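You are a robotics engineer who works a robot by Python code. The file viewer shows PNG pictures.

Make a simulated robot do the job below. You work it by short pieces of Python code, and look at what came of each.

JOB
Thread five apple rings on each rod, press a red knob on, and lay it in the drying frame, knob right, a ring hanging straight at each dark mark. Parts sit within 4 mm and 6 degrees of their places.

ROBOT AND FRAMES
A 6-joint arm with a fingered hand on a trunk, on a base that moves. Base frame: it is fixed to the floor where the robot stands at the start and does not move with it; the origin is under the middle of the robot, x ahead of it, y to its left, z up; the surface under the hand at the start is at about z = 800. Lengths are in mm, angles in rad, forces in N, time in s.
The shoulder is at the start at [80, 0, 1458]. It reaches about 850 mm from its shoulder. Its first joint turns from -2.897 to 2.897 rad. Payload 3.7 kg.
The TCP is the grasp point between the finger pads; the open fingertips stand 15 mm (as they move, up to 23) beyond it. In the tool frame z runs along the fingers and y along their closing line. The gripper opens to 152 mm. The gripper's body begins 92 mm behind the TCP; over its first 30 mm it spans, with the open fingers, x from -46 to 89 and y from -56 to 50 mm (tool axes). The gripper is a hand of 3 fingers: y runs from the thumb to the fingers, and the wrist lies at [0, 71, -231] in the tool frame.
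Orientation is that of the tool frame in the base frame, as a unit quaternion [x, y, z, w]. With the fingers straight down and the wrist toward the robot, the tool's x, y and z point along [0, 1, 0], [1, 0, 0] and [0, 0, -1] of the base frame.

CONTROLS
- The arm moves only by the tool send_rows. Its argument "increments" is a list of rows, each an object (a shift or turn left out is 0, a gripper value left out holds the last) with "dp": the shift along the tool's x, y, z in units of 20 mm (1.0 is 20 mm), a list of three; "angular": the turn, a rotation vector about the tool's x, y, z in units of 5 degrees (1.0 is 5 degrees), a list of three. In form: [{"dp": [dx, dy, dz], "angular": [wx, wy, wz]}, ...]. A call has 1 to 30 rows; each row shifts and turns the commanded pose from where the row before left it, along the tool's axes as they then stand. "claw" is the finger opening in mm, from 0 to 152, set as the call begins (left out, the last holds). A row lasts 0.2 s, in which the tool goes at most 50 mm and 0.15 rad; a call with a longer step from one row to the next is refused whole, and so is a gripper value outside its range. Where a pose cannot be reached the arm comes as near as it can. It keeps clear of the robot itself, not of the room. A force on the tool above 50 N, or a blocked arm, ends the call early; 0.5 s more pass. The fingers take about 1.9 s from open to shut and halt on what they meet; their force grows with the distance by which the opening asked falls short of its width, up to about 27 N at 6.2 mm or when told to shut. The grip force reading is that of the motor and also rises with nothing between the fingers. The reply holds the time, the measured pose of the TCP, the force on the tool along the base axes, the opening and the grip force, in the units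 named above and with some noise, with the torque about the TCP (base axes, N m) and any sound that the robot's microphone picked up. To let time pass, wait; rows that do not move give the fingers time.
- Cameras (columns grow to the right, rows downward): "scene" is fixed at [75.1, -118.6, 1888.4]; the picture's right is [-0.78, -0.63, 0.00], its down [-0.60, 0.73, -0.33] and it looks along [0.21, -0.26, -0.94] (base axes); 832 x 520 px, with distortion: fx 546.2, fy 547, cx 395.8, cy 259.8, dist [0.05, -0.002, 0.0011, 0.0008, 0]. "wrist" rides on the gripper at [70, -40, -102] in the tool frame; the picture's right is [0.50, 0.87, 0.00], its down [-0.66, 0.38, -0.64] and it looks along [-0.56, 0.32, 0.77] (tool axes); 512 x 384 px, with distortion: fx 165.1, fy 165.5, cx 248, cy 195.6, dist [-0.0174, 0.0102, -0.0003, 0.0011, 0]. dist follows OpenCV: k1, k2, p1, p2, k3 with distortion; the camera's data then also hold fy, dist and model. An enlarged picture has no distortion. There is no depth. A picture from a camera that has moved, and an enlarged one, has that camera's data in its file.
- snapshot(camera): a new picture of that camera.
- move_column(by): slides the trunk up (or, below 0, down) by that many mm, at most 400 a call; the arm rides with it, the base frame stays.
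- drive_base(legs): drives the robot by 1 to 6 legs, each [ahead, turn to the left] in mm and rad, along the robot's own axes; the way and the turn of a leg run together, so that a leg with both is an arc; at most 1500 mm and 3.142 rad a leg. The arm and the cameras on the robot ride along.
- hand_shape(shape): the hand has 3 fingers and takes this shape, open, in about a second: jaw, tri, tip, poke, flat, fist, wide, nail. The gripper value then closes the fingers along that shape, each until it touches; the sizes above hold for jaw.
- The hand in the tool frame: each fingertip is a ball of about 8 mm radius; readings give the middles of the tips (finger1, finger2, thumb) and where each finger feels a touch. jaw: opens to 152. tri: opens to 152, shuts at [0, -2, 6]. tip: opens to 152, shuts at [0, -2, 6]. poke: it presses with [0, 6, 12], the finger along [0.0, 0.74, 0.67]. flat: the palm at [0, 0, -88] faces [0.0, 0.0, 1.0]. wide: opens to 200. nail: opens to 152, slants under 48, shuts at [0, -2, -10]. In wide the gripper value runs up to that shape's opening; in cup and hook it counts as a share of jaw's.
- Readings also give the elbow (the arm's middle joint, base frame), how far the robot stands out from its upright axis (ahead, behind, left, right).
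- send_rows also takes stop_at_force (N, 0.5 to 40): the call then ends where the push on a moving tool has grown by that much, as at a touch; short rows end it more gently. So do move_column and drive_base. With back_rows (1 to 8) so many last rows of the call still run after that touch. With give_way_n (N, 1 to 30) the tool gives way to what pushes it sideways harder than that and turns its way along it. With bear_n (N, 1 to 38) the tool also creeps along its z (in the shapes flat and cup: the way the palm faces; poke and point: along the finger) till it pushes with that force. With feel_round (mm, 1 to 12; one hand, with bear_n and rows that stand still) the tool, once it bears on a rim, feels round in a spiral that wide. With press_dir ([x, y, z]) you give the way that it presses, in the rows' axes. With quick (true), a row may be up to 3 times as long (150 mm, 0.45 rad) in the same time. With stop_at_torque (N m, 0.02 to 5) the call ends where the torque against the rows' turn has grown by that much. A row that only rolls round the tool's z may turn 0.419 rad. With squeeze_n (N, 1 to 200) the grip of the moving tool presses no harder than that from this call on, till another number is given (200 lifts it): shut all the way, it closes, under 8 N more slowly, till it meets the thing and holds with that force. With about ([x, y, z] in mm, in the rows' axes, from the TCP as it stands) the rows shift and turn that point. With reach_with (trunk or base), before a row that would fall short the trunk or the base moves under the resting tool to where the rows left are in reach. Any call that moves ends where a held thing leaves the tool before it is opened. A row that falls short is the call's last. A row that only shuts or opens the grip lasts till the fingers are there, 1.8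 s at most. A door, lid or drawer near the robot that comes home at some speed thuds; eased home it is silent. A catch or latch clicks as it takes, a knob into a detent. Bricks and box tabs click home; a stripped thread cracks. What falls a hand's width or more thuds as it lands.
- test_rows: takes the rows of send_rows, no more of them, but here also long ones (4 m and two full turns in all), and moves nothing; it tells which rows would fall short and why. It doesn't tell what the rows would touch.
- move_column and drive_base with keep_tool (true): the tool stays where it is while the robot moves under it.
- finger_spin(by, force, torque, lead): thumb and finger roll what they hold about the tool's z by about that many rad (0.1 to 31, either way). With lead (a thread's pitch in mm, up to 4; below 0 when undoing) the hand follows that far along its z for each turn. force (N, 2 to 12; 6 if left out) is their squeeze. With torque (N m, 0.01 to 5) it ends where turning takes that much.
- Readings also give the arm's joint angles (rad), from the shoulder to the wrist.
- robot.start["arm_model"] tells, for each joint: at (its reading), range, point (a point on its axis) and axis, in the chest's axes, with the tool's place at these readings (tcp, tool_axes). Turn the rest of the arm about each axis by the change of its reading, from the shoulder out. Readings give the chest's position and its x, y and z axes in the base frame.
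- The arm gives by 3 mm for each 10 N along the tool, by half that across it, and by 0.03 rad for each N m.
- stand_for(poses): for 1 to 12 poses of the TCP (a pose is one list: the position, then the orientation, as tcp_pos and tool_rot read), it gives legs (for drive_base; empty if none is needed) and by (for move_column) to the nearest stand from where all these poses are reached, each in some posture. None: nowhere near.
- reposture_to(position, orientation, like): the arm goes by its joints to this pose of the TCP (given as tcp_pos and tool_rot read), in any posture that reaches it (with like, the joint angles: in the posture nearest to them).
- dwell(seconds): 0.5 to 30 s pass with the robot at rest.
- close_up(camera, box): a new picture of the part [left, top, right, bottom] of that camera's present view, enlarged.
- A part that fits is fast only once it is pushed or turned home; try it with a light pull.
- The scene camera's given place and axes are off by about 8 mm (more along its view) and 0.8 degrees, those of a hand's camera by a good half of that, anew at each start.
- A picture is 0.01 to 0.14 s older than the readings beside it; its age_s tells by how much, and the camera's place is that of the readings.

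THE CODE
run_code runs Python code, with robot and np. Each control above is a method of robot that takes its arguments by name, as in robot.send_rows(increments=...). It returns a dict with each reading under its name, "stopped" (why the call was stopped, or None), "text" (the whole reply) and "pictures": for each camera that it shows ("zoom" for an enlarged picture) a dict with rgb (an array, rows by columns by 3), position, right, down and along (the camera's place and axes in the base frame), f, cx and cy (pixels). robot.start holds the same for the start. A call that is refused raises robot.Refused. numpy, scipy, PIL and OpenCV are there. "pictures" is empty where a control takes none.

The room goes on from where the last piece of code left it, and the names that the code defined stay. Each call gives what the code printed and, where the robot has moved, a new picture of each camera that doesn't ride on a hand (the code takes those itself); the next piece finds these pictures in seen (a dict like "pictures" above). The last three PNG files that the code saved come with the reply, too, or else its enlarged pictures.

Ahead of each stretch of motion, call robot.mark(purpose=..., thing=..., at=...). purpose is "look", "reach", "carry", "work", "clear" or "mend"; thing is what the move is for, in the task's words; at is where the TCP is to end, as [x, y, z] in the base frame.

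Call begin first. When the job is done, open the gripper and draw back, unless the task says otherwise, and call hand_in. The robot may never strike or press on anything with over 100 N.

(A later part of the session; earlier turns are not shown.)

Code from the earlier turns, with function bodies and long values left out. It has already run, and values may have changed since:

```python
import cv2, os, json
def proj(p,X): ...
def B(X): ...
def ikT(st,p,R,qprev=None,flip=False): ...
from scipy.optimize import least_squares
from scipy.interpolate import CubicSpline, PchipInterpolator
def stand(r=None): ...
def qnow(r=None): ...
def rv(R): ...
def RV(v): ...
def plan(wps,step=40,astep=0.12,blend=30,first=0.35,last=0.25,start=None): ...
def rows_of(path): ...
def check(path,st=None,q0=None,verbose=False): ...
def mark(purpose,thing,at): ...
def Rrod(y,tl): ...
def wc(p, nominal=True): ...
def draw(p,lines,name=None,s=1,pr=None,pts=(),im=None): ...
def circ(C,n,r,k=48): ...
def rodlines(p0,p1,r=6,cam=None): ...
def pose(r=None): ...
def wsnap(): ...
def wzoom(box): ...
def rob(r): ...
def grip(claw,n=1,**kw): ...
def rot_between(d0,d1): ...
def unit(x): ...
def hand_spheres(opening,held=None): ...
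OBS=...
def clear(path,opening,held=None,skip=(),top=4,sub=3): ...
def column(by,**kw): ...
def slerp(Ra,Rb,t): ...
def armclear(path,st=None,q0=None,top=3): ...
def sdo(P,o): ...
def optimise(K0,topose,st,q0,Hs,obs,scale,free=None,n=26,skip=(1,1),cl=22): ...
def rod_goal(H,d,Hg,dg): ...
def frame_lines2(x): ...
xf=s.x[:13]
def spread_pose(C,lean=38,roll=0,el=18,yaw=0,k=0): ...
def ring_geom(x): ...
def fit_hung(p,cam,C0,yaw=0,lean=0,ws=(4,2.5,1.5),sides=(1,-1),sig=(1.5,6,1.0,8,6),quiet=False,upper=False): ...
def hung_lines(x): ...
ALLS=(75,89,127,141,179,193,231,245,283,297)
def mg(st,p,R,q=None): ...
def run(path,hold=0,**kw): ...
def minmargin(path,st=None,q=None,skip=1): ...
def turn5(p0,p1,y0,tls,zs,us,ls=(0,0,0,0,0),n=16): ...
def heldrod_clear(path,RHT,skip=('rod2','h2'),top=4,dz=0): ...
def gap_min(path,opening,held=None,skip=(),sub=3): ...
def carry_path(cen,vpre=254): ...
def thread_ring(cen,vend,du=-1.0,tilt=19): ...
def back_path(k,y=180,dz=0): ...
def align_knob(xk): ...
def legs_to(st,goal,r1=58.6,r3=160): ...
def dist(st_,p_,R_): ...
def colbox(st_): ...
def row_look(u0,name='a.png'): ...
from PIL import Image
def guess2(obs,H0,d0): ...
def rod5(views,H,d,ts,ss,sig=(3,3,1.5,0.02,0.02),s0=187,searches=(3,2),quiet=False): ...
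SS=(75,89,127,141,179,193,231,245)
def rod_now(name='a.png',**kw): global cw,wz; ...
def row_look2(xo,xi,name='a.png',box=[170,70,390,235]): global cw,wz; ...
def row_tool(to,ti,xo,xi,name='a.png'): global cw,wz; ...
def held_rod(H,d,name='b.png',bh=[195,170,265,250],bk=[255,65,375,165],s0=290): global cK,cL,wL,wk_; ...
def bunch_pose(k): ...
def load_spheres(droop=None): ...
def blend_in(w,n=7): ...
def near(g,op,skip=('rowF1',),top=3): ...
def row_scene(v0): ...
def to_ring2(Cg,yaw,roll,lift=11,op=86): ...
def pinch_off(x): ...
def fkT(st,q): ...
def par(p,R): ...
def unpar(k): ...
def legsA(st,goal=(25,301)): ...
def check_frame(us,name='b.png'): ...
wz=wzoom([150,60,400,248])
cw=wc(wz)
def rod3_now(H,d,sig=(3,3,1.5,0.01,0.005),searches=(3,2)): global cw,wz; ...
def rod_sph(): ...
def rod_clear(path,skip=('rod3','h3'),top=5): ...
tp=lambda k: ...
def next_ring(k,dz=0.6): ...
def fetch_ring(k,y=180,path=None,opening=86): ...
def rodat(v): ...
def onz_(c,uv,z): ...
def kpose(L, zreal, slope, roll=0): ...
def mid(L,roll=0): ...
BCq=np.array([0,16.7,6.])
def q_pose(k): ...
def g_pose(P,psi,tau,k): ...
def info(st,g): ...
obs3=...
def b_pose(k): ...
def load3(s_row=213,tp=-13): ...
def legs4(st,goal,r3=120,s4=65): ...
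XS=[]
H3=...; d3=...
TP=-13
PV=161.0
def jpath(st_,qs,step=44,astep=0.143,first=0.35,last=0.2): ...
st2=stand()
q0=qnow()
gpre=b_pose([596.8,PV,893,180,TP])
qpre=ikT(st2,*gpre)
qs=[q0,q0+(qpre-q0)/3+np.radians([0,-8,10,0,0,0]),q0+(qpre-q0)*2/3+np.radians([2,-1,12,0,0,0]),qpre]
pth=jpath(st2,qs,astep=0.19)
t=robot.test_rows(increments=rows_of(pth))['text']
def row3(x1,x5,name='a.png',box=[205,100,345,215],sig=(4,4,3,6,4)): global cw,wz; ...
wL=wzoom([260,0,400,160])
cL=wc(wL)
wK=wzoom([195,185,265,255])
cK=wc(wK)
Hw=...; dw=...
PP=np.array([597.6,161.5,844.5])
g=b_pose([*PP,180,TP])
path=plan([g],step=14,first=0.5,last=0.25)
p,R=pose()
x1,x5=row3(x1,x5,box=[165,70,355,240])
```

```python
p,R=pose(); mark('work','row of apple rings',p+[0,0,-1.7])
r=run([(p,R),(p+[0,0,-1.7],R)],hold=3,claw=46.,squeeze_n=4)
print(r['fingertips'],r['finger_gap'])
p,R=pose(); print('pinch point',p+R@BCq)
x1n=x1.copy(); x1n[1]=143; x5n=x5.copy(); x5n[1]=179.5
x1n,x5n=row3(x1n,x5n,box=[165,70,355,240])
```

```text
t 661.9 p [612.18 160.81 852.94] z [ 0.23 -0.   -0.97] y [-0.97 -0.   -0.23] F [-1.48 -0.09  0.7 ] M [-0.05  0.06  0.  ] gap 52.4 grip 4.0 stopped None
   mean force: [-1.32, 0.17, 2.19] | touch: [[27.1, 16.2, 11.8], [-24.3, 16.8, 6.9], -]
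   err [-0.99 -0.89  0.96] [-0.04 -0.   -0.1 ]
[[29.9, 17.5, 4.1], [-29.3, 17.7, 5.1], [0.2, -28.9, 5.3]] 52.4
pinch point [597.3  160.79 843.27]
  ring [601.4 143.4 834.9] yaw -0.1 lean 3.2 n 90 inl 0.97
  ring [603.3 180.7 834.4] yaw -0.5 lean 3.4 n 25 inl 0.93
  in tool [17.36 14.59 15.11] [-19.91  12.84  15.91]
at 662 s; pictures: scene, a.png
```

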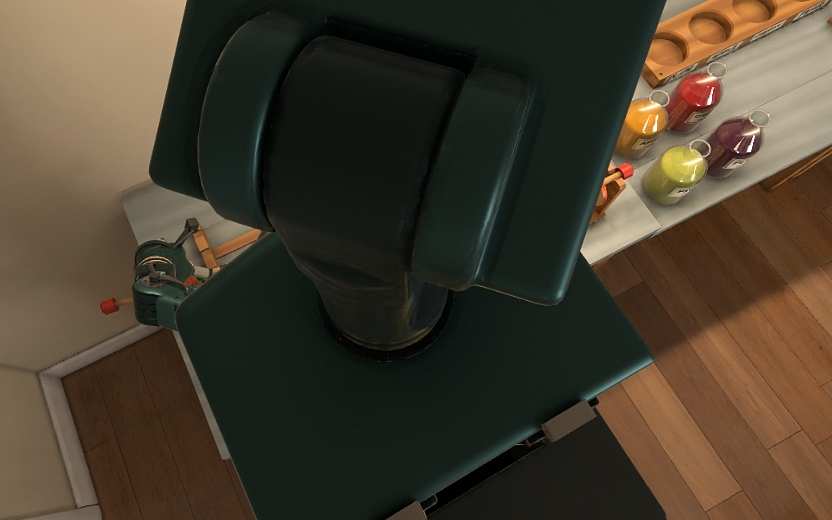

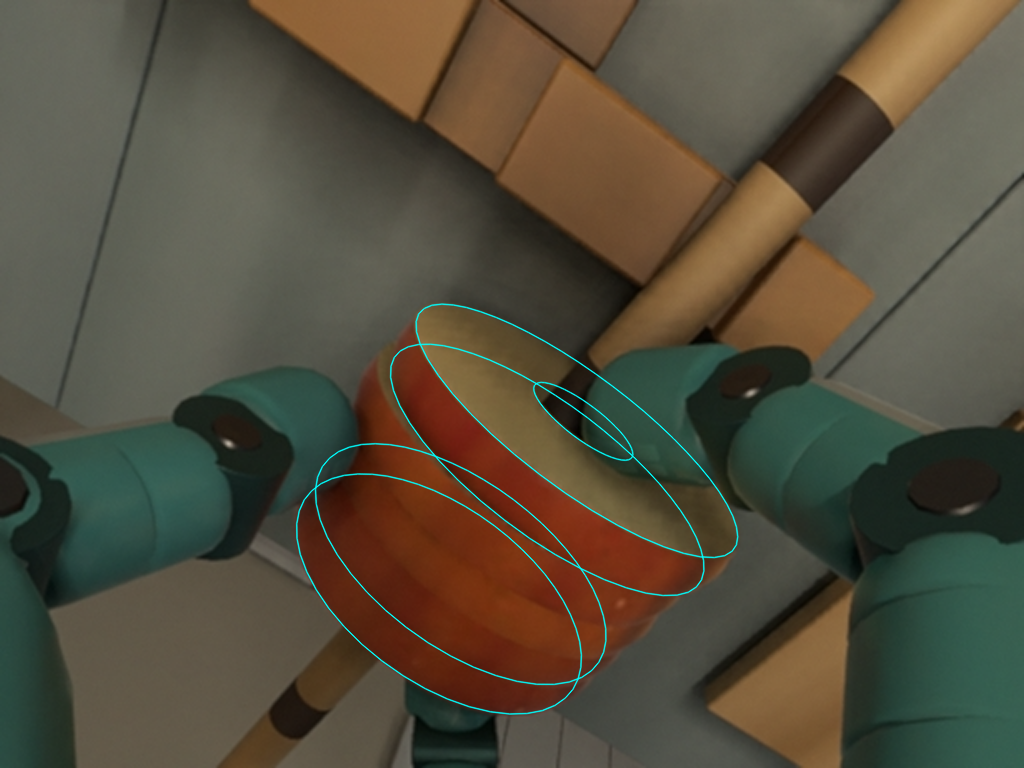

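```python
wL=wzoom([270,0,450,170]); cL=wc(wL); wK=wzoom([170,195,250,275]); cK=wc(wK)
Image.fromarray(np.hstack([cv2.resize(wL['rgb'],(700,int(700*wL['rgb'].shape[0]/wL['rgb'].shape[1])))[:650],cv2.resize(wK['rgb'],(700,int(700*wK['rgb'].shape[0]/wK['rgb'].shape[1])))[:650]])).save('c.png') if min(wL['rgb'].shape[0]/wL['rgb'].shape[1],wK['rgb'].shape[0]/wK['rgb'].shape[1])*700>650 else None
print(wL['rgb'].shape,wK['rgb'].shape)
# first guess from the picture in a.png: mark 2 and mark 5 centres
H0,d0=guess2([(cw,np.array([828,143.]),134),(cw,np.array([298,712.]),290)],Hw,dw) if False else (None,None)
sc_=wz['rgb'].shape[1]/1024
f=lambda x:np.r_[np.concatenate([proj(cw,B([x[:3]+unit([x[3],1,x[4]])*(s_-190)]))[0]-np.array(uv)*sc_ for uv,s_ in (((828,143.),134),((298,712.),290))]),(x[2]-830.8)*3,(x[4]-0.04)*100]
s=least_squares(f,[600,138,831,0.08,0.04]); print(s.x,s.fun.round(1)); d0=unit([s.x[3],1,s.x[4]]); H0=s.x[:3]-190*d0
Hw,dw=rod5([(wL,cL),(wK,cK)],H0,d0,np.r_[95:124:3,144:176:3,270:280:3,300:345:3],(127,141,179,283,297),sig=(3,3,3,0.02,0.02),s0=190)
a=draw(wL,rodlines(Hw,Hw+dw*364,6,cL)+[circ(Hw+dw*s_,dw,6) for s_ in SS],'a.png',1.5)
a=draw(wK,rodlines(Hw,Hw+dw*364,6,cK)+[circ(Hw+dw*s_,dw,6) for s_ in (283,297)]+[circ(Hw+dw*349,dw,14)],'b.png',1.5)
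p,R=pose()
for nm,x_,tip in (('ring1',x1n,r['fingertips'][0]),('ring5',x5n,r['fingertips'][1])):
    tw=p+R@np.array(tip); ra=Hw+dw*(x_[1]-Hw[1])/dw[1]; rt=Hw+dw*(tw[1]-Hw[1])/dw[1]
    print(nm,'tip-hole',(tw-x_[:3]).round(1),'rod-hole',(ra-x_[:3]).round(1),'tip-rod',(tw-rt).round(1),np.linalg.norm(tw-rt).round(1))
```

```text
(384, 512, 3) (384, 512, 3)
[602.66 140.53 831.27   0.11   0.07] [-0.6  0.6  1.4 -2.1  1.4  3.3]
  rod H [582.1 -47.4 820.3] d [0.11 0.99 0.06] M [602.8 141.2 830.8] n [(38, 12), (38, 10)] inl 0.85 | in tool [19.5 14.2 19.5] [-0.99 -0.12 -0.03]
ring1 tip-hole [ -5.4 -12.5  10.1] rod-hole [ 1.6  0.  -4. ] tip-rod [-5.6  0.  14.8] 15.8
ring5 tip-hole [-7.2  9.4  9.4] rod-hole [ 3.8  0.  -1.5] tip-rod [-12.    0.   10.3] 15.9
at 662 s; pictures: a.png, b.png
```

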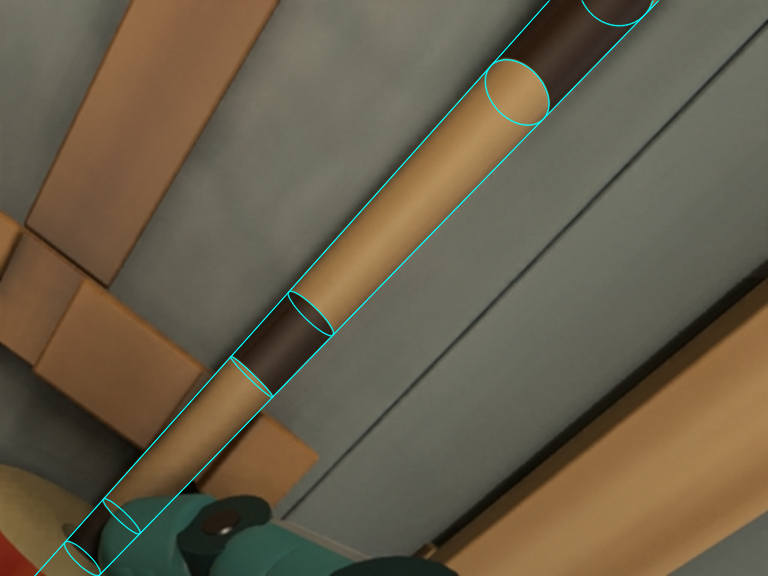

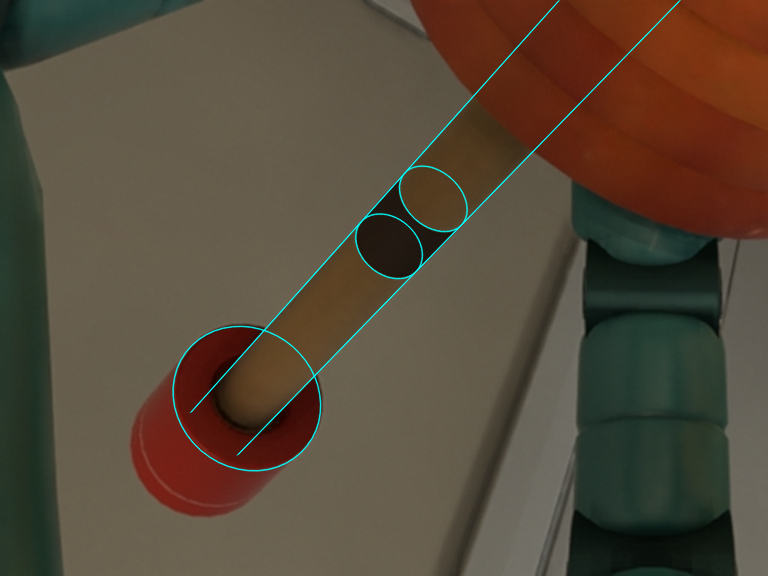

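```python
At=np.array([0,15.,20.]); DTm=np.array([-1.,0,0]); S0=211.
def c_pose(k):
    R=Rrod(k[3],k[4])@rot_between(DTm,np.array([-1.,0,0])); return np.array(k[:3],float)-R@At,R
def load4():
    Hs=[[*(At+DTm*(t-S0)),16 if (t<60 or t>340) else 9] for t in np.linspace(5,368,18)]+[[t,14.5,15.5,37] for t in (-10,10)]
    return np.vstack([hand_spheres(52),Hs])
stp=stand(); print(np.round(stp,2))
K0=[[600,161,866,180,-13],[578,80,905,165,-11],[548,-60,945,142,-6],[520,-215,985,115,1],[505,-360,1007,85,8],[520,-475,1003,48,15],[545.8,-543,964,0,19]]
q0=ikT(stp,*c_pose(K0[0]),qnow())
W4,K4=optimise(K0,c_pose,stp,q0,load4(),obs3+[colbox(stp)],[30,30,30,6,6],cl=14,free=[1,1,1,1,0],n=24)
check(W4,stp,q0,verbose=False); print(np.round(K4[::2]))
Hs=load4()
print([round(min((sdo(p+Hs[:,:3]@R.T,o)-Hs[:,3]).min() for o in obs3)) for p,R in W4])
print([mg(stp,*w_) for w_ in W4],max(dist(stp,*w_) for w_ in W4), info(stp,c_pose([545.8,-543,925,0,19])))
armclear(W4,stp,q0)
```

```text
[ 157.4  -102.44    0.02 1447.1 ]
  cost 4.9
rows 24 margin 0.13 at (24, [59, 43, 54, -19, -108, -62]) elbow z 1104 min elbow bend 0.94 max dq 0.21 end q [  59.   43.   54.  -19. -108.  -62.]
[[ 600.  161.  866.  180.  -13.]
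 [ 582.   94.  889.  170.  -12.]
 [ 565.   27.  912.  159.  -11.]
 [ 548.  -42.  936.  148.   -9.]
 [ 532. -112.  958.  136.   -6.]
 [ 519. -184.  979.  123.   -3.]
 [ 508. -256.  997.  110.    1.]
 [ 500. -327. 1010.   94.    4.]
 [ 498. -396. 1014.   78.    8.]
 [ 505. -459. 1006.   61.   12.]
 [ 518. -507.  993.   42.   15.]
 [ 532. -532.  978.   22.   17.]
 [ 546. -543.  964.   -0.   19.]]
[17, 15, 27, 42, 68, 78, 90, 83, 78, 73, 62, 57, 60, 47, 14, 15, 18, 16, 14, 14, 20, 20, 19, 14, 10]
[0.86, 0.86, 0.81, 0.73, 0.66, 0.57, 0.49, 0.42, 0.37, 0.33, 0.31, 0.31, 0.26, 0.22, 0.19, 0.17, 0.16, 0.16, 0.18, 0.19, 0.2, 0.2, 0.18, 0.16, 0.13] 571 (0.29, 588, -58)
  arm [('card3', (121, 24, 6)), ('hF0', (167, 17, 2)), ('rodF0', (175, 17, 2))]
at 662 s; pictures: none, as the robot has not moved
```

```python
p,R=pose(); Ht=R.T@(Hw-p); dt=R.T@dw; t1=R.T@(x1n[:3]-p); t5=R.T@(x5n[:3]-p)
mark('carry','third rod with its rings',[530,-543,945])
r=grip(36,squeeze_n=6.5)
path=plan([(p+[1.5,0,19],R)],step=8,first=0.5,last=0.4)
r=run(path,hold=2)
wz=wzoom([165,70,355,240]); wL=wzoom([270,0,450,170]); wK=wzoom([170,195,250,275])
cw=wc(wz); cL=wc(wL); cK=wc(wK)
print(r['fingertips'],r['touch'])
p,R=pose()
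Hw,dw=rod5([(wL,cL),(wK,cK)],p+R@Ht,R@dt,np.r_[95:124:3,144:176:3,270:280:3,300:345:3],(127,141,179,283,297),sig=(3,3,3,0.04,0.04),s0=190,searches=(5,3,2))
a=fit_hung(wz,cw,p+R@t1,yaw=x1n[3],lean=x1n[4],sig=(4,4,4,8,8),ws=(4,3,2,1.5)); print('ring1 in tool',R.T@(a[:3]-p),'was',t1)
draw(wz,hung_lines(a)+rodlines(Hw,Hw+dw*364,6,cw),'a.png',2.0)
A_=draw(wL,rodlines(Hw,Hw+dw*364,6,cL)+[circ(Hw+dw*s_,dw,6) for s_ in SS],None,1.3); B_=draw(wK,rodlines(Hw,Hw+dw*364,6,cK)+[circ(Hw+dw*s_,dw,6) for s_ in (283,297)]+[circ(Hw+dw*349,dw,14)],None,1.3)
Image.fromarray(np.hstack([A_,B_])).save('b.png')
```

```text
t 667.6 p [611.92 160.55 853.07] z [ 0.23 -0.   -0.97] y [-0.97 -0.   -0.23] F [-0.36  0.83  2.1 ] M [-0.04  0.01  0.  ] gap 48.4 grip 6.5 stopped None
   mean force: [0.14, 0.78, 1.88] | touch: [[24.5, 15.8, 7.2], [-24.1, 15.9, 6.4], [-0.1, -20.8, 5.8]]
   tips [[29.9, 17.7, 5.6], [-29.1, 16.6, 6.0], [0.6, -27.1, 5.2]]
t 669.9 p [613.79 160.27 871.24] z [ 0.23 -0.   -0.97] y [-0.97 -0.   -0.23] F [ 0.28 -0.64 -1.8 ] M [ 0.01 -0.03 -0.03] gap 44.8 grip 6.1 stopped None
   mean force: [0.26, -0.16, -1.86] | touch: [[23.8, 16.2, 5.6], [-21.9, 16.0, 6.8], [-0.1, -19.1, 5.9]]
   err [ 0.32 -1.55 -1.98] [ 0.04 -0.01 -0.01]
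[[28.1, 15.9, 5.6], [-27.1, 15.6, 6.2], [-1.1, -24.6, 4.2]] [[23.8, 16.2, 5.6], [-21.9, 16.0, 6.8], [-0.1, -19.1, 5.9]]
  rod H [573.1 -47.2 824.3] d [0.16 0.98 0.12] M [603.4 139.  847. ] n [(39, 11), (38, 10)] inl 0.89 | in tool [21.2 15.7 21.2] [-0.98 -0.18 -0.08]
  ring [602.6 141.7 851.5] yaw 0.2 lean 2.4 n 89 inl 0.95
ring1 in tool [18.53 15.42 16.66] was [17.36 14.59 15.11]
at 672 s; pictures: scene, a.png, b.png
```

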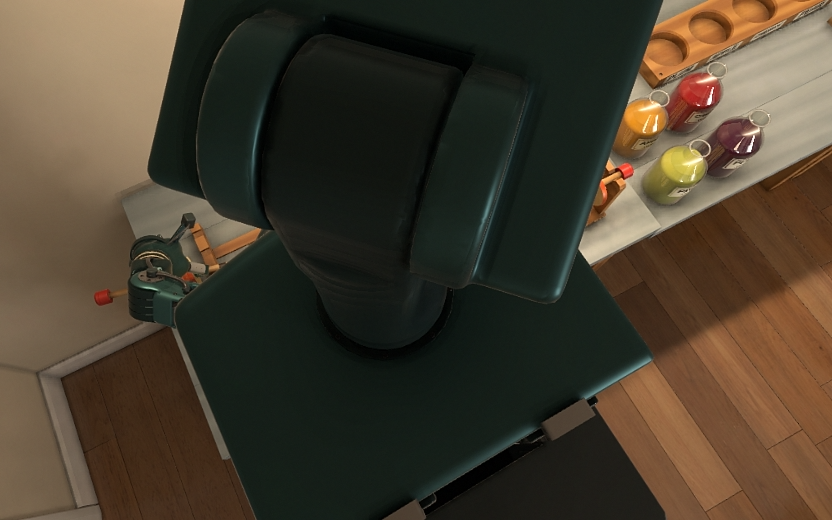

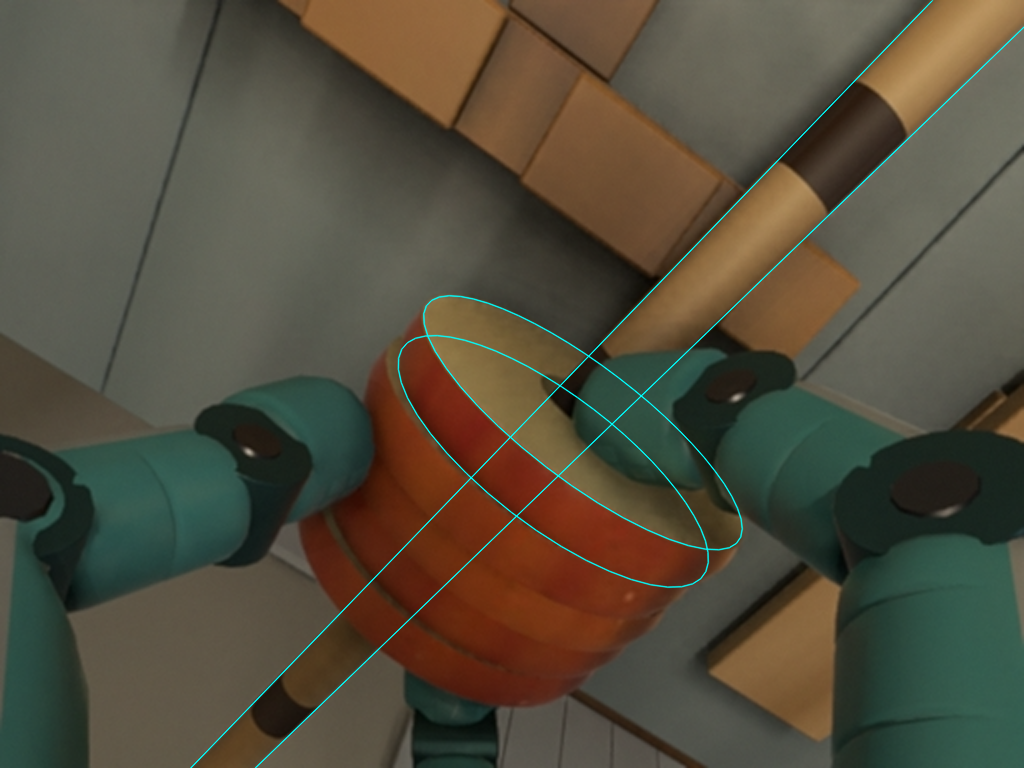

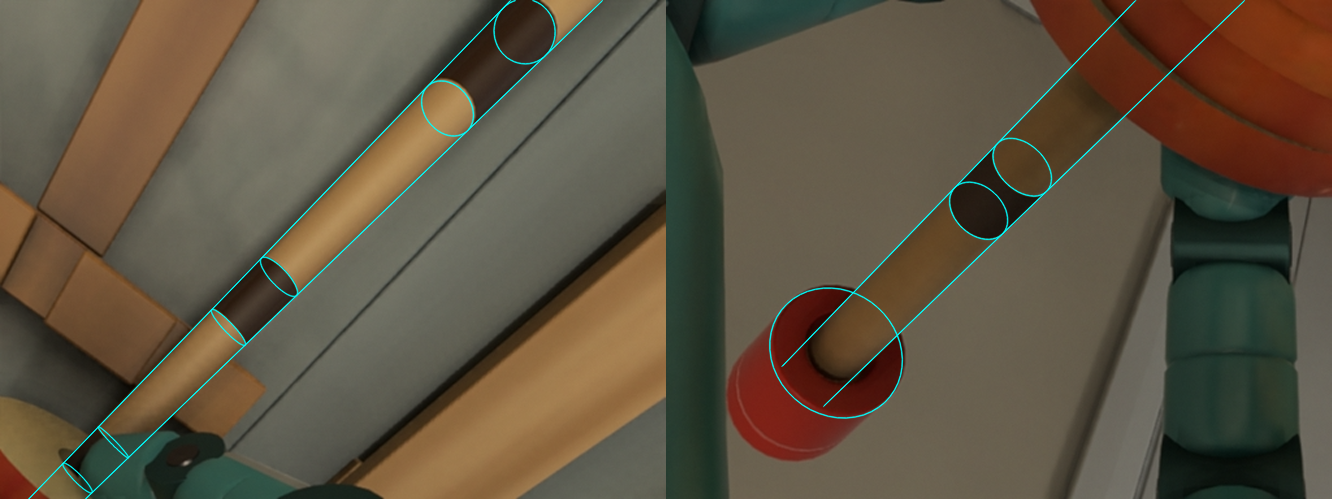

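```python
p,R=pose(); DTm=R.T@dw; At=R.T@(Hw+dw*S0-p); Ht=R.T@(Hw-p); dt=DTm.copy(); t1=R.T@(a[:3]-p)
A0=Hw+dw*S0; psi0=180-np.degrees(np.arctan2(dw[0],dw[1]))
cs=CubicSpline(np.linspace(0,1,len(K4)),K4); tt=np.linspace(0,1,200); Wd=[]
k0=np.r_[A0,psi0,-13]; dR0=rv(R@c_pose(k0)[1].T)
for t in tt:
    k=cs(t).copy(); b=max(0,1-t/0.3); b=b*b*(3-2*b); b2=max(0,1-t/0.12)**2
    k[:3]+=(A0-K4[0,:3])*np.array([b2,b2,b2]); k[3]+=(psi0-180)*b
    pp,RR=c_pose(k); RR=RV(dR0*b)@RR; Wd.append((k[:3]-RR@At,RR))
def retime(F,step=44,astep=0.143,first=0.3,last=0.2):
    ds=np.array([max(np.linalg.norm(b[0]-a[0])/step,np.linalg.norm(rv(a[1].T@b[1]))/astep) for a,b in zip(F[:-1],F[1:])]); s=np.r_[0,np.cumsum(ds)]; L=s[-1]
    for n in range(1,400):
        v=np.minimum(1,np.minimum(first+0.25*np.arange(n),last+0.25*np.arange(n)[::-1]))
        if v.sum()>=L: break
    ss=np.r_[0,np.cumsum(v)]*L/v.sum(); ii=np.interp(ss,s,np.arange(len(F))); out=[]
    for i in ii:
        j=min(int(i),len(F)-2); f=i-j; out.append((F[j][0]*(1-f)+F[j+1][0]*f,slerp(F[j][1],F[j+1][1],f)))
    return out
path=retime(Wd); path[0]=(p,R)
Hs=load4(); cl_=[round(min((sdo(p_+Hs[:,:3]@R_.T,o)-Hs[:,3]).min() for o in obs3)) for p_,R_ in path]; mm=minmargin(path); print(len(path),cl_,mm,info(stand(),c_pose([545.8,-543,925,0,19])))
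ok=len(path)<=30 and min(cl_[2:])>=4 and mm>0.05
if ok:
    mark('carry','third rod with its rings',path[-1][0])
    r=run(path,hold=1)
    wf=wsnap(); wz=wzoom([165,70,355,240]); wL=wzoom([270,0,450,170]); wK=wzoom([150,170,310,290])
    cw=wc(wz); cL=wc(wL); cK=wc(wK); cf=wc(wf); print(r['fingertips'],r['touch'])
    p,R=pose()
    Hw,dw=rod5([(wL,cL),(wK,cK)],p+R@Ht,R@dt,np.r_[95:124:3,144:176:3,270:280:3,300:345:3],(127,141,179,283,297),sig=(3,3,3,0.04,0.04),s0=190,searches=(5,3,2))
    ref=lambda c:frame_lines2(xf)+rodlines([457.3,-332.9,925],[457.3,-697,925],6,c)+[circ(np.array([457.3,-332.9-s_,925]),[0,1,0],6) for s_ in ALLS]+[circ(np.array([457.3,-332.9-349,925]),[0,1,0],14)]
    own=lambda c:rodlines(Hw,Hw+dw*364,6,c)+[circ(Hw+dw*s_,dw,6) for s_ in ALLS]+[circ(Hw+dw*349,dw,14)]
    draw(wf,ref(cf)+own(cf),'a.png',2.2); draw(wK,ref(cK)+own(cK),'b.png',2.0); draw(wL,ref(cL)+own(cL),'c.png',1.6)
```

```text
29 [4, 2, 5, 20, 38, 67, 82, 93, 79, 80, 66, 58, 59, 53, 16, 15, 17, 17, 15, 13, 15, 20, 22, 20, 21, 18, 15, 13, 12] 0.19566756869089108 (0.41, 597, -68)
t 678.5 p [ 529.   -547.58  978.43] z [ 0.31  0.08 -0.95] y [0.93 0.19 0.32] F [-0.38 -0.38 -0.8 ] M [-0.03  0.05 -0.02] gap 44.6 grip 6.6 stopped None
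   touch: [[22.4, 15.8, 5.4], [-21.7, 16.0, 6.0], [-1.0, -18.4, 6.5]]
   err [ 0.61 -0.59 -0.3 ] [-0.15  0.39  0.12]
[[26.4, 16.6, 6.3], [-27.1, 15.6, 6.2], [-1.1, -24.6, 4.2]] [[22.4, 15.8, 5.4], [-21.7, 16.0, 6.0], [-1.0, -18.4, 6.5]]
  rod H [ 546.3 -332.8  954.1] d [ 0.   -1.    0.04] M [ 546.5 -522.7  961.8] n [(39, 12), (38, 10)] inl 0.94 | in tool [20.6 15.5 23.2] [-0.98 -0.17 -0.12]
at 681 s; pictures: scene, a.png, b.png, c.png
```

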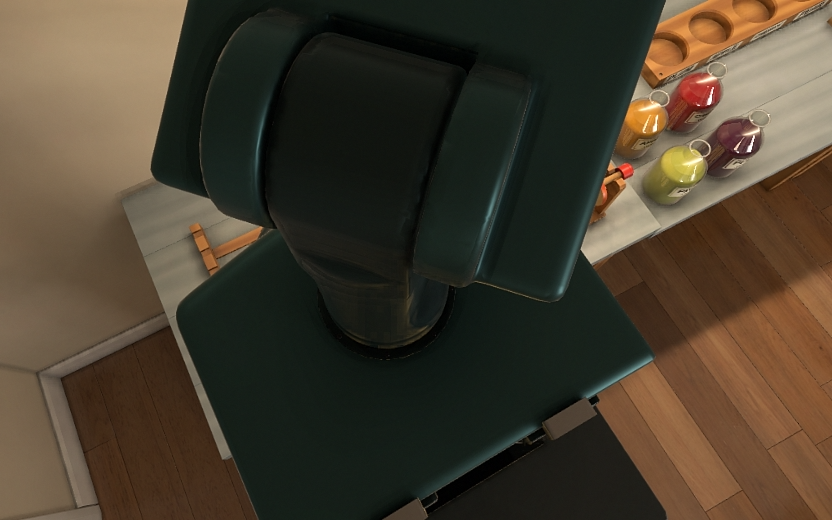

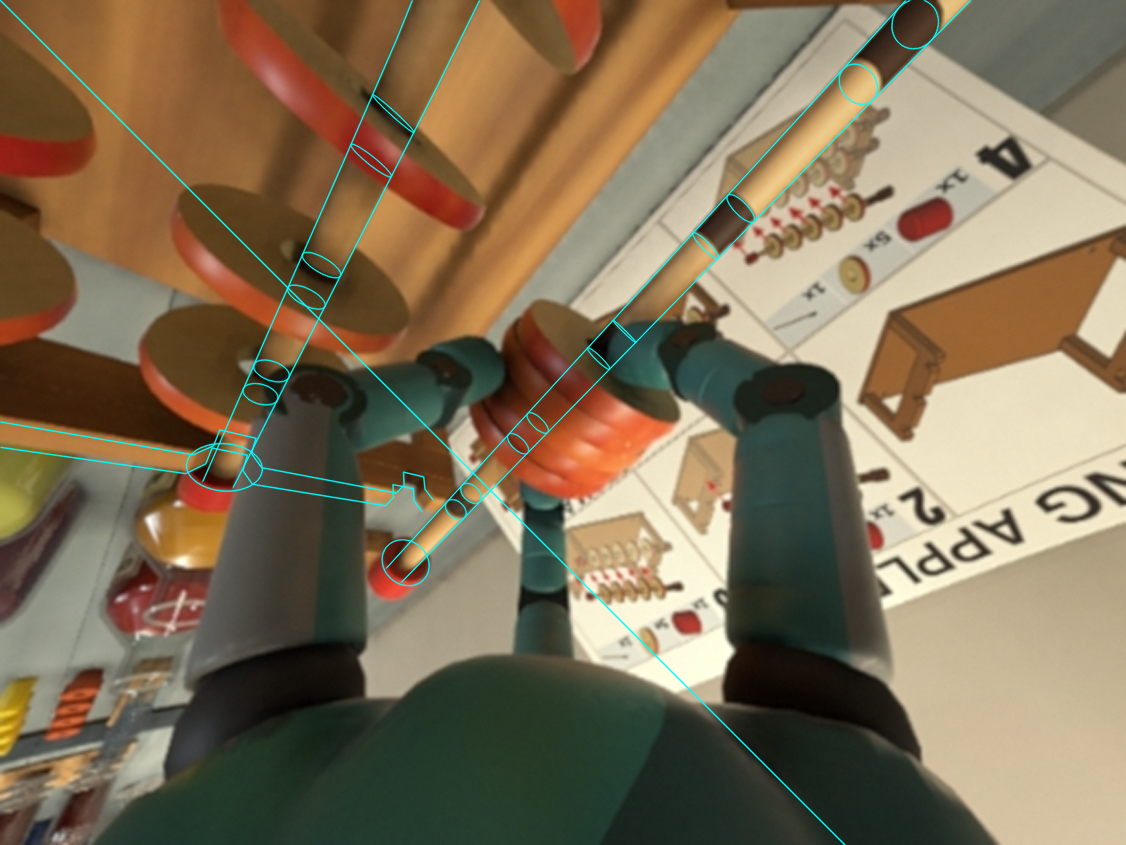

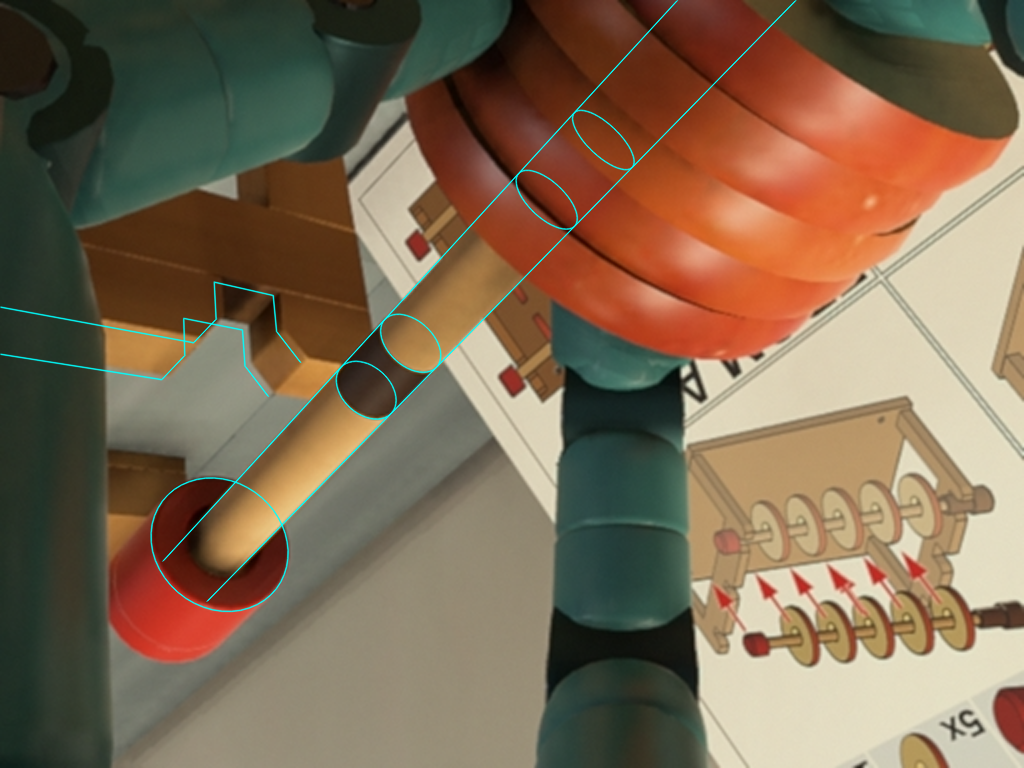

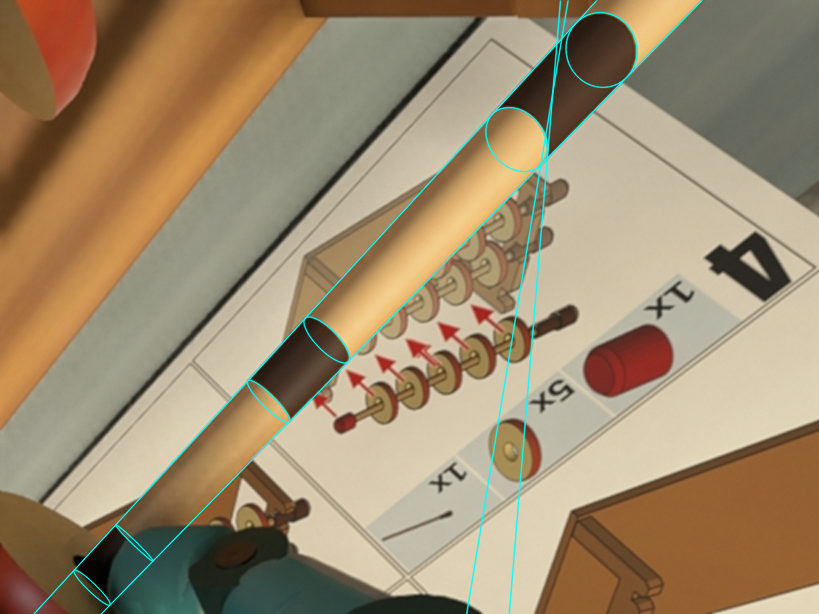

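```python
p,R=pose(); DTm=R.T@dw; At=R.T@(Hw+dw*S0-p); Ht=R.T@(Hw-p); dt=DTm.copy()
d1=unit([0,-1,0.08]); H1=np.array([545.9,-331.2-36*0.997,926.5])-d1*36
g1=rod_goal(Hw,dw,H1,d1)
Rf=Rrod(0,19); g2=(np.array([545.9,-331.2-S0,924.3])-Rf@At,Rf)
gm=(0.5*(g1[0]+g1[1]@At+g2[0]+g2[1]@At)-slerp(g1[1],Rf,0.65)@At,slerp(g1[1],Rf,0.65))
path=plan([g1,gm,g2],step=6,astep=0.04,blend=2,first=0.6,last=0.5)
for i,s_ in enumerate((82.7,134.6,186.2,239.1,289.9)): OBS['r2_%d'%i]=('c',np.array([458.3,-332-s_+4.5,920]),np.array([458.3,-332-s_-4.5,920]),35)
OBS.pop('rowF1',None)
for n in ('work','wh','wk','bunch'): OBS.pop(n,None)
gmn=gap_min(path,52,sub=1); mm=minmargin(path); print(len(path),gmn,mm,max(dist(stand(),*w_) for w_ in path),g1[0],g2[0])
if gmn[0]>2 and mm>0.05:
    mark('carry','third rod into the rear notches',g2[0])
    r=run(path,hold=2,stop_at_force=5)
    wf=wsnap(); wz=wzoom([165,70,355,240]); wL=wzoom([270,0,450,170]); wK=wzoom([150,170,310,290])
    cw=wc(wz); cL=wc(wL); cK=wc(wK); cf=wc(wf); print(r['fingertips'],r['touch'])
    Hw,dw=rod5([(wL,cL),(wK,cK)],[545.9,-331.2,925.5],np.array([0,-1.,0]),np.r_[95:124:3,144:176:3,270:280:3,300:325:3],(127,141,179,283,297),sig=(3,3,3,0.04,0.04),s0=190,searches=(5,3,2))
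    draw(wf,ref(cf)+own(cf),'a.png',2.2); draw(wK,ref(cK)+own(cK),'b.png',2.0); draw(wL,own(cL),'c.png',1.6)
```

```text
11 (1.8, 'r2_3', 4) 0.23987677580362288 588 [ 528.41 -544.82  956.39] [ 527.9  -542.25  940.  ]
at 681 s; pictures: none, as the robot has not moved
```

```python
def mkpath(sl,yb=0.0):
    d1=unit([0,-1,sl]); H1=np.array([545.9,-331.0-36*0.997,926.5])-d1*36
    g1=rod_goal(Hw,dw,H1,d1); A1=g1[0]+g1[1]@At
    Rf=Rrod(0,19); A2=np.array([545.9,-331.2-S0,924.3]); g2=(A2-Rf@At,Rf)
    Rm=slerp(g1[1],Rf,0.75); gm=(0.55*A1+0.45*A2-Rm@At,Rm)
    return plan([g1,gm,g2],step=6,astep=0.04,blend=2,first=0.6,last=0.5)
for sl in (0.08,0.1,0.12):
    path=mkpath(sl); print(sl,len(path),gap_min(path,46,sub=2),round(minmargin(path),2)); clear(path,46,top=3)
```

```text
0.08 12 (3.6, 'r2_3', 4) 0.24
  clear [('r2_3', (3.6, 4, 13)), ('rodF1', (7.2, 10, 14)), ('r2_2', (7.7, 10, 15))]
0.1 11 (5.2, 'r2_3', 4) 0.24
  clear [('r2_3', (5.2, 4, 13)), ('rodF1', (7.2, 9, 14)), ('r2_2', (7.7, 9, 15))]
0.12 11 (7.2, 'rodF1', 9) 0.23
  clear [('rodF1', (7.2, 9, 14)), ('r2_3', (7.3, 3, 13)), ('r2_2', (7.7, 9, 15))]
at 681 s; pictures: none, as the robot has not moved
```

```python
def mkpath(sl,tf=17):
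    d1=unit([0,-1,sl]); H1=np.array([545.9,-330.8-36*0.997,926.5])-d1*36
    g1=rod_goal(Hw,dw,H1,d1); A1=g1[0]+g1[1]@At
    Rf=Rrod(0,tf); A2=np.array([545.9,-331.2-S0,924.3]); g2=(A2-Rf@At,Rf)
    Rm=slerp(g1[1],Rf,0.75); gm=(0.55*A1+0.45*A2-Rm@At,Rm)
    return plan([g1,gm,g2],step=6,astep=0.04,blend=2,first=0.6,last=0.5)
path=mkpath(0.11); print(gap_min(path,46,sub=2),max(dist(stand(),*w_) for w_ in path))
mark('carry','third rod into the rear notches',path[-1][0])
r=run(path,hold=2,stop_at_force=5)
wf=wsnap(); wz=wzoom([165,70,355,240]); wL=wzoom([270,0,450,170]); wK=wzoom([150,170,310,290])
cw=wc(wz); cL=wc(wL); cK=wc(wK); cf=wc(wf); print(r['fingertips'],r['touch'])
Hw,dw=rod5([(wL,cL),(wK,cK)],[545.9,-331.2,925.5],np.array([0,-1.,0]),np.r_[95:124:3,144:176:3,270:280:3,300:325:3],(127,141,179,283,297),sig=(3,3,3,0.04,0.04),s0=190,searches=(5,3,2))
draw(wf,ref(cf)+own(cf),'a.png',2.2); draw(wK,ref(cK)+own(cK),'b.png',2.0); draw(wL,own(cL),'c.png',1.6)
```

```text
(6.6, 'r2_3', 4) 592
t 683.6 p [ 528.45 -542.17  941.11] z [ 0.3   0.01 -0.95] y [ 0.95 -0.    0.3 ] F [-2.59  0.95  1.3 ] M [0.03 0.07 0.06] gap 46.0 grip 6.3 stopped None
   mean force: [-1.42, 2.08, 0.29] | touch: [-, [-23.1, 16.8, 6.1], [-2.8, -18.2, 6.6]]
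   err [-0.01  0.23  1.41] [ 0.35 -0.41 -0.08]
[[30.1, 16.6, 5.8], [-28.2, 16.0, 5.4], [-1.1, -24.6, 4.2]] [None, [-23.1, 16.8, 6.1], [-2.8, -18.2, 6.6]]
  rod H [ 545.7 -331.   925.7] d [-0. -1. -0.] M [ 545.5 -521.   925.3] n [(41, 13), (26, 10)] inl 0.85 | in tool [21.1 11.5 20.3] [-1.  0. -0.]
at 686 s; pictures: scene, a.png, b.png, c.png
```

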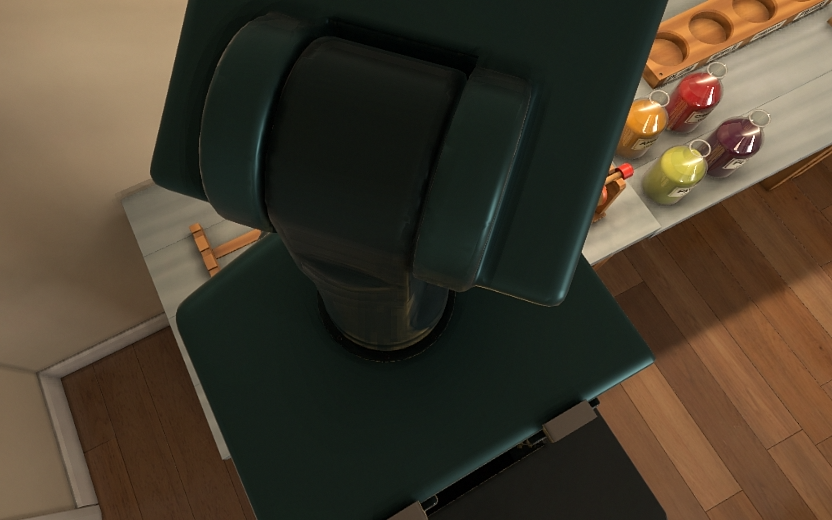

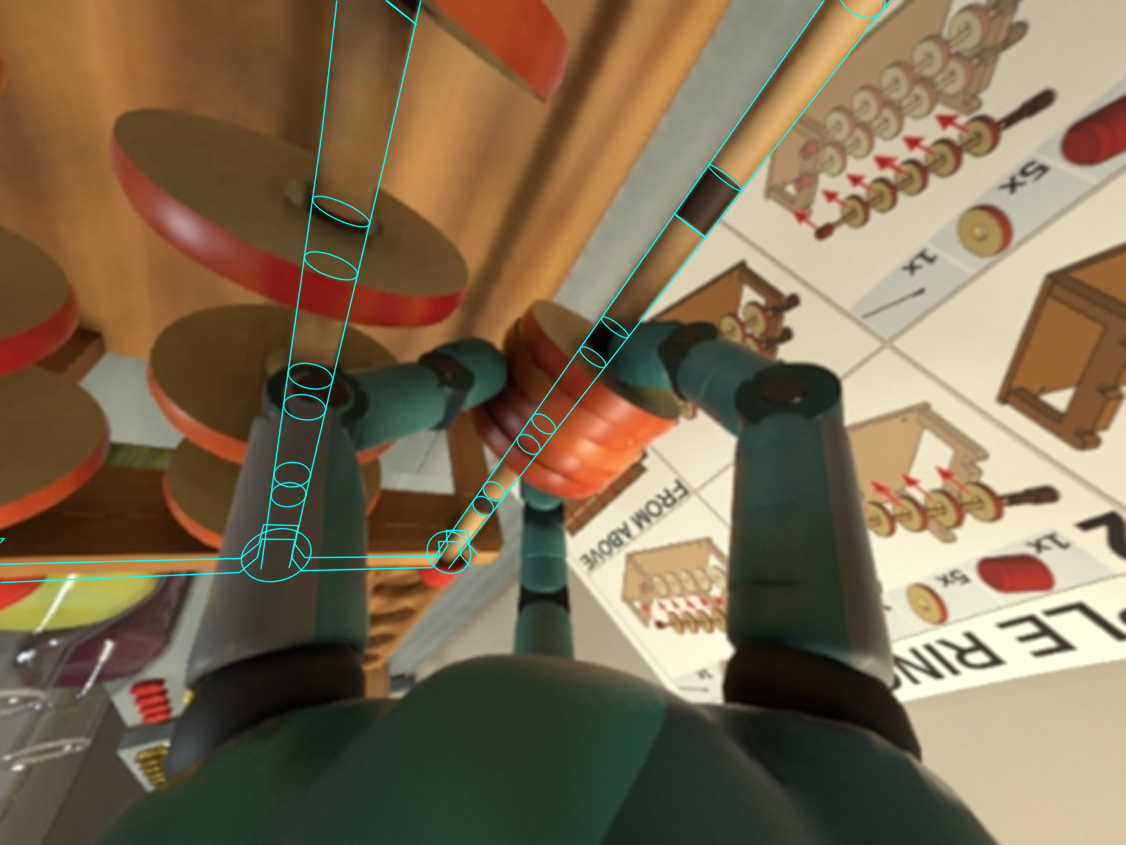

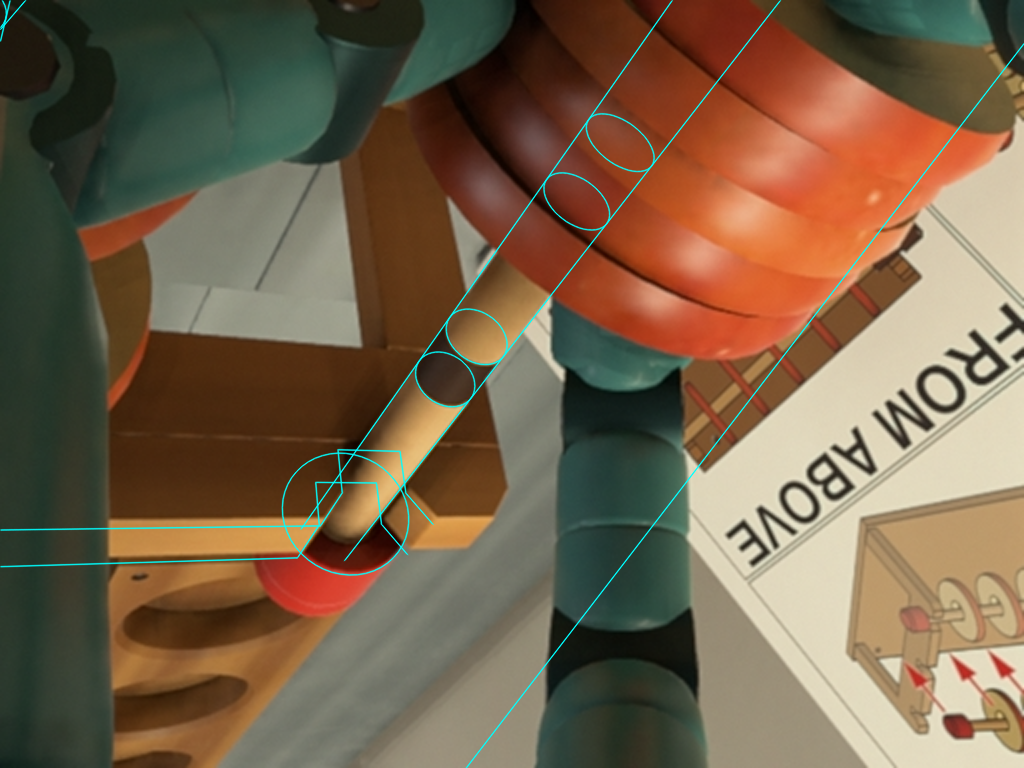

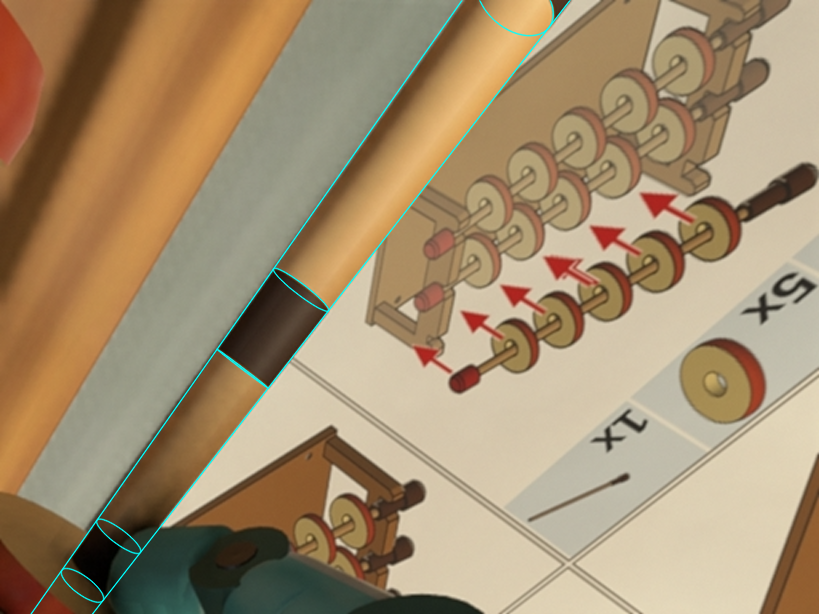

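```python
mark('clear','third rod with its rings',pose()[0])
r=grip(62,n=2)
wf=wsnap(); wz=wzoom([165,70,355,240]); cw=wc(wz); cf=wc(wf)
wL=wzoom([270,0,450,170]); wK=wzoom([150,170,310,290]); cL=wc(wL); cK=wc(wK)
Hw,dw=rod5([(wL,cL),(wK,cK)],Hw,np.array([0,-1.,0]),np.r_[95:124:3,144:176:3,270:280:3,300:325:3],(127,141,179,283,297),sig=(3,3,3,0.01,0.01),s0=190,searches=(3,2))
a=fit_hung(wz,cw,[Hw[0],Hw[1]-192.5,920.5],sig=(2,4,1,8,6),ws=(4,3,2,1.5))
b=fit_hung(wz,cw,[Hw[0],a[1]-37,920.5],sig=(2,3,1,5,4),ws=(3,2,1.5),sides=(-1,),upper=True); print('s',Hw[1]-a[1],Hw[1]-b[1])
draw(wz,hung_lines(a)+hung_lines(b)+rodlines(Hw,Hw+dw*364,6,cw),'a.png',2.0)
st=stand(); print(np.degrees(qnow()).round())
for zc in (1447,1400,1350,1300):
    s_=(*st[:3],zc)
    for k in (0,1,-1):
        for roll in (12,0):
            print(zc,k,roll,[info(s_,spread_pose([546,-331-x_,920],roll=roll,k=k)) for x_ in (82,193,281)])
```

```text
t 687.3 p [ 528.88 -542.28  941.25] z [ 0.3   0.   -0.95] y [ 0.95 -0.    0.3 ] F [ 0.77  0.22 -0.1 ] M [-0.01  0.01  0.  ] gap 62.0 grip 0.0 stopped None
   mean force: [-0.54, 0.62, 0.48]
   tips [[32.5, 19.4, 6.3], [-33.9, 20.3, 6.1], [0.0, -38.8, 6.1]]
  rod H [ 545.7 -331.1  926. ] d [-0. -1. -0.] M [ 545.4 -521.1  925.9] n [(41, 13), (26, 10)] inl 0.85 | in tool [21.1 11.1 19.7] [-1.  0. -0.]
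  ring [ 544.7 -521.8  922.7] yaw -2.5 lean -0.9 n 87 inl 0.91
  ring [ 545.6 -559.6  921.3] yaw -0.9 lean -0.0 n 26 inl 0.94
s 190.68252077103648 228.49408542193783
[ 58.  47.  39. -19. -98. -57.]
1447 0 12 [(0.74, 515, -106), (1.01, 553, -103), (0.58, 597, -89)]
1447 0 0 [(0.81, 489, -97), (1.08, 530, -97), (0.86, 575, -89)]
1447 1 12 [(-0.13, 561, 2), None, None]
1447 1 0 [(-0.09, 517, 0), (0.16, 571, -4), None]
1447 -1 12 [(0.59, 463, 101), (0.7, 523, 89), (0.79, 582, 79)]
1447 -1 0 [(0.74, 438, 97), (0.78, 501, 84), (0.9, 562, 74)]
1400 0 12 [(0.7, 483, -116), (0.96, 524, -116), (0.92, 569, -109)]
1400 0 0 [(0.76, 456, -108), (1.03, 499, -110), (1.11, 547, -106)]
1400 1 12 [(-0.27, 537, -6), (0.03, 590, -5), None]
1400 1 0 [(-0.23, 492, -6), (0.01, 549, -10), (0.38, 605, -4)]
1400 -1 12 [(0.42, 436, 102), (0.53, 499, 90), (0.7, 560, 82)]
1400 -1 0 [(0.57, 408, 99), (0.62, 475, 87), (0.74, 539, 78)]
1350 0 12 [(0.65, 452, -126), (0.78, 495, -127), (0.85, 543, -123)]
1350 0 0 [(0.7, 424, -118), (0.88, 470, -121), (0.92, 520, -119)]
1350 1 12 [(-0.39, 514, -16), (-0.12, 569, -14), None]
1350 1 0 [(-0.36, 469, -14), (-0.13, 528, -17), (0.15, 586, -13)]
1350 -1 12 [(0.25, 411, 102), (0.37, 477, 91), (0.53, 541, 84)]
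1350 -1 0 [(0.39, 380, 101), (0.46, 451, 90), (0.58, 518, 82)]
1300 0 12 [(0.59, 425, -136), (0.61, 471, -137), (0.66, 521, -134)]
1300 0 0 [(0.58, 395, -128), (0.71, 444, -131), (0.74, 497, -129)]
1300 1 12 [(-0.48, 496, -27), (-0.23, 552, -23), None]
1300 1 0 [(-0.47, 450, -24), (-0.24, 512, -24), (0.01, 572, -19)]
1300 -1 12 [(0.07, 390, 102), (0.21, 460, 92), (0.38, 526, 85)]
1300 -1 0 [(0.2, 357, 104), (0.3, 432, 93), (0.44, 501, 85)]
at 689 s; pictures: scene, a.png
```

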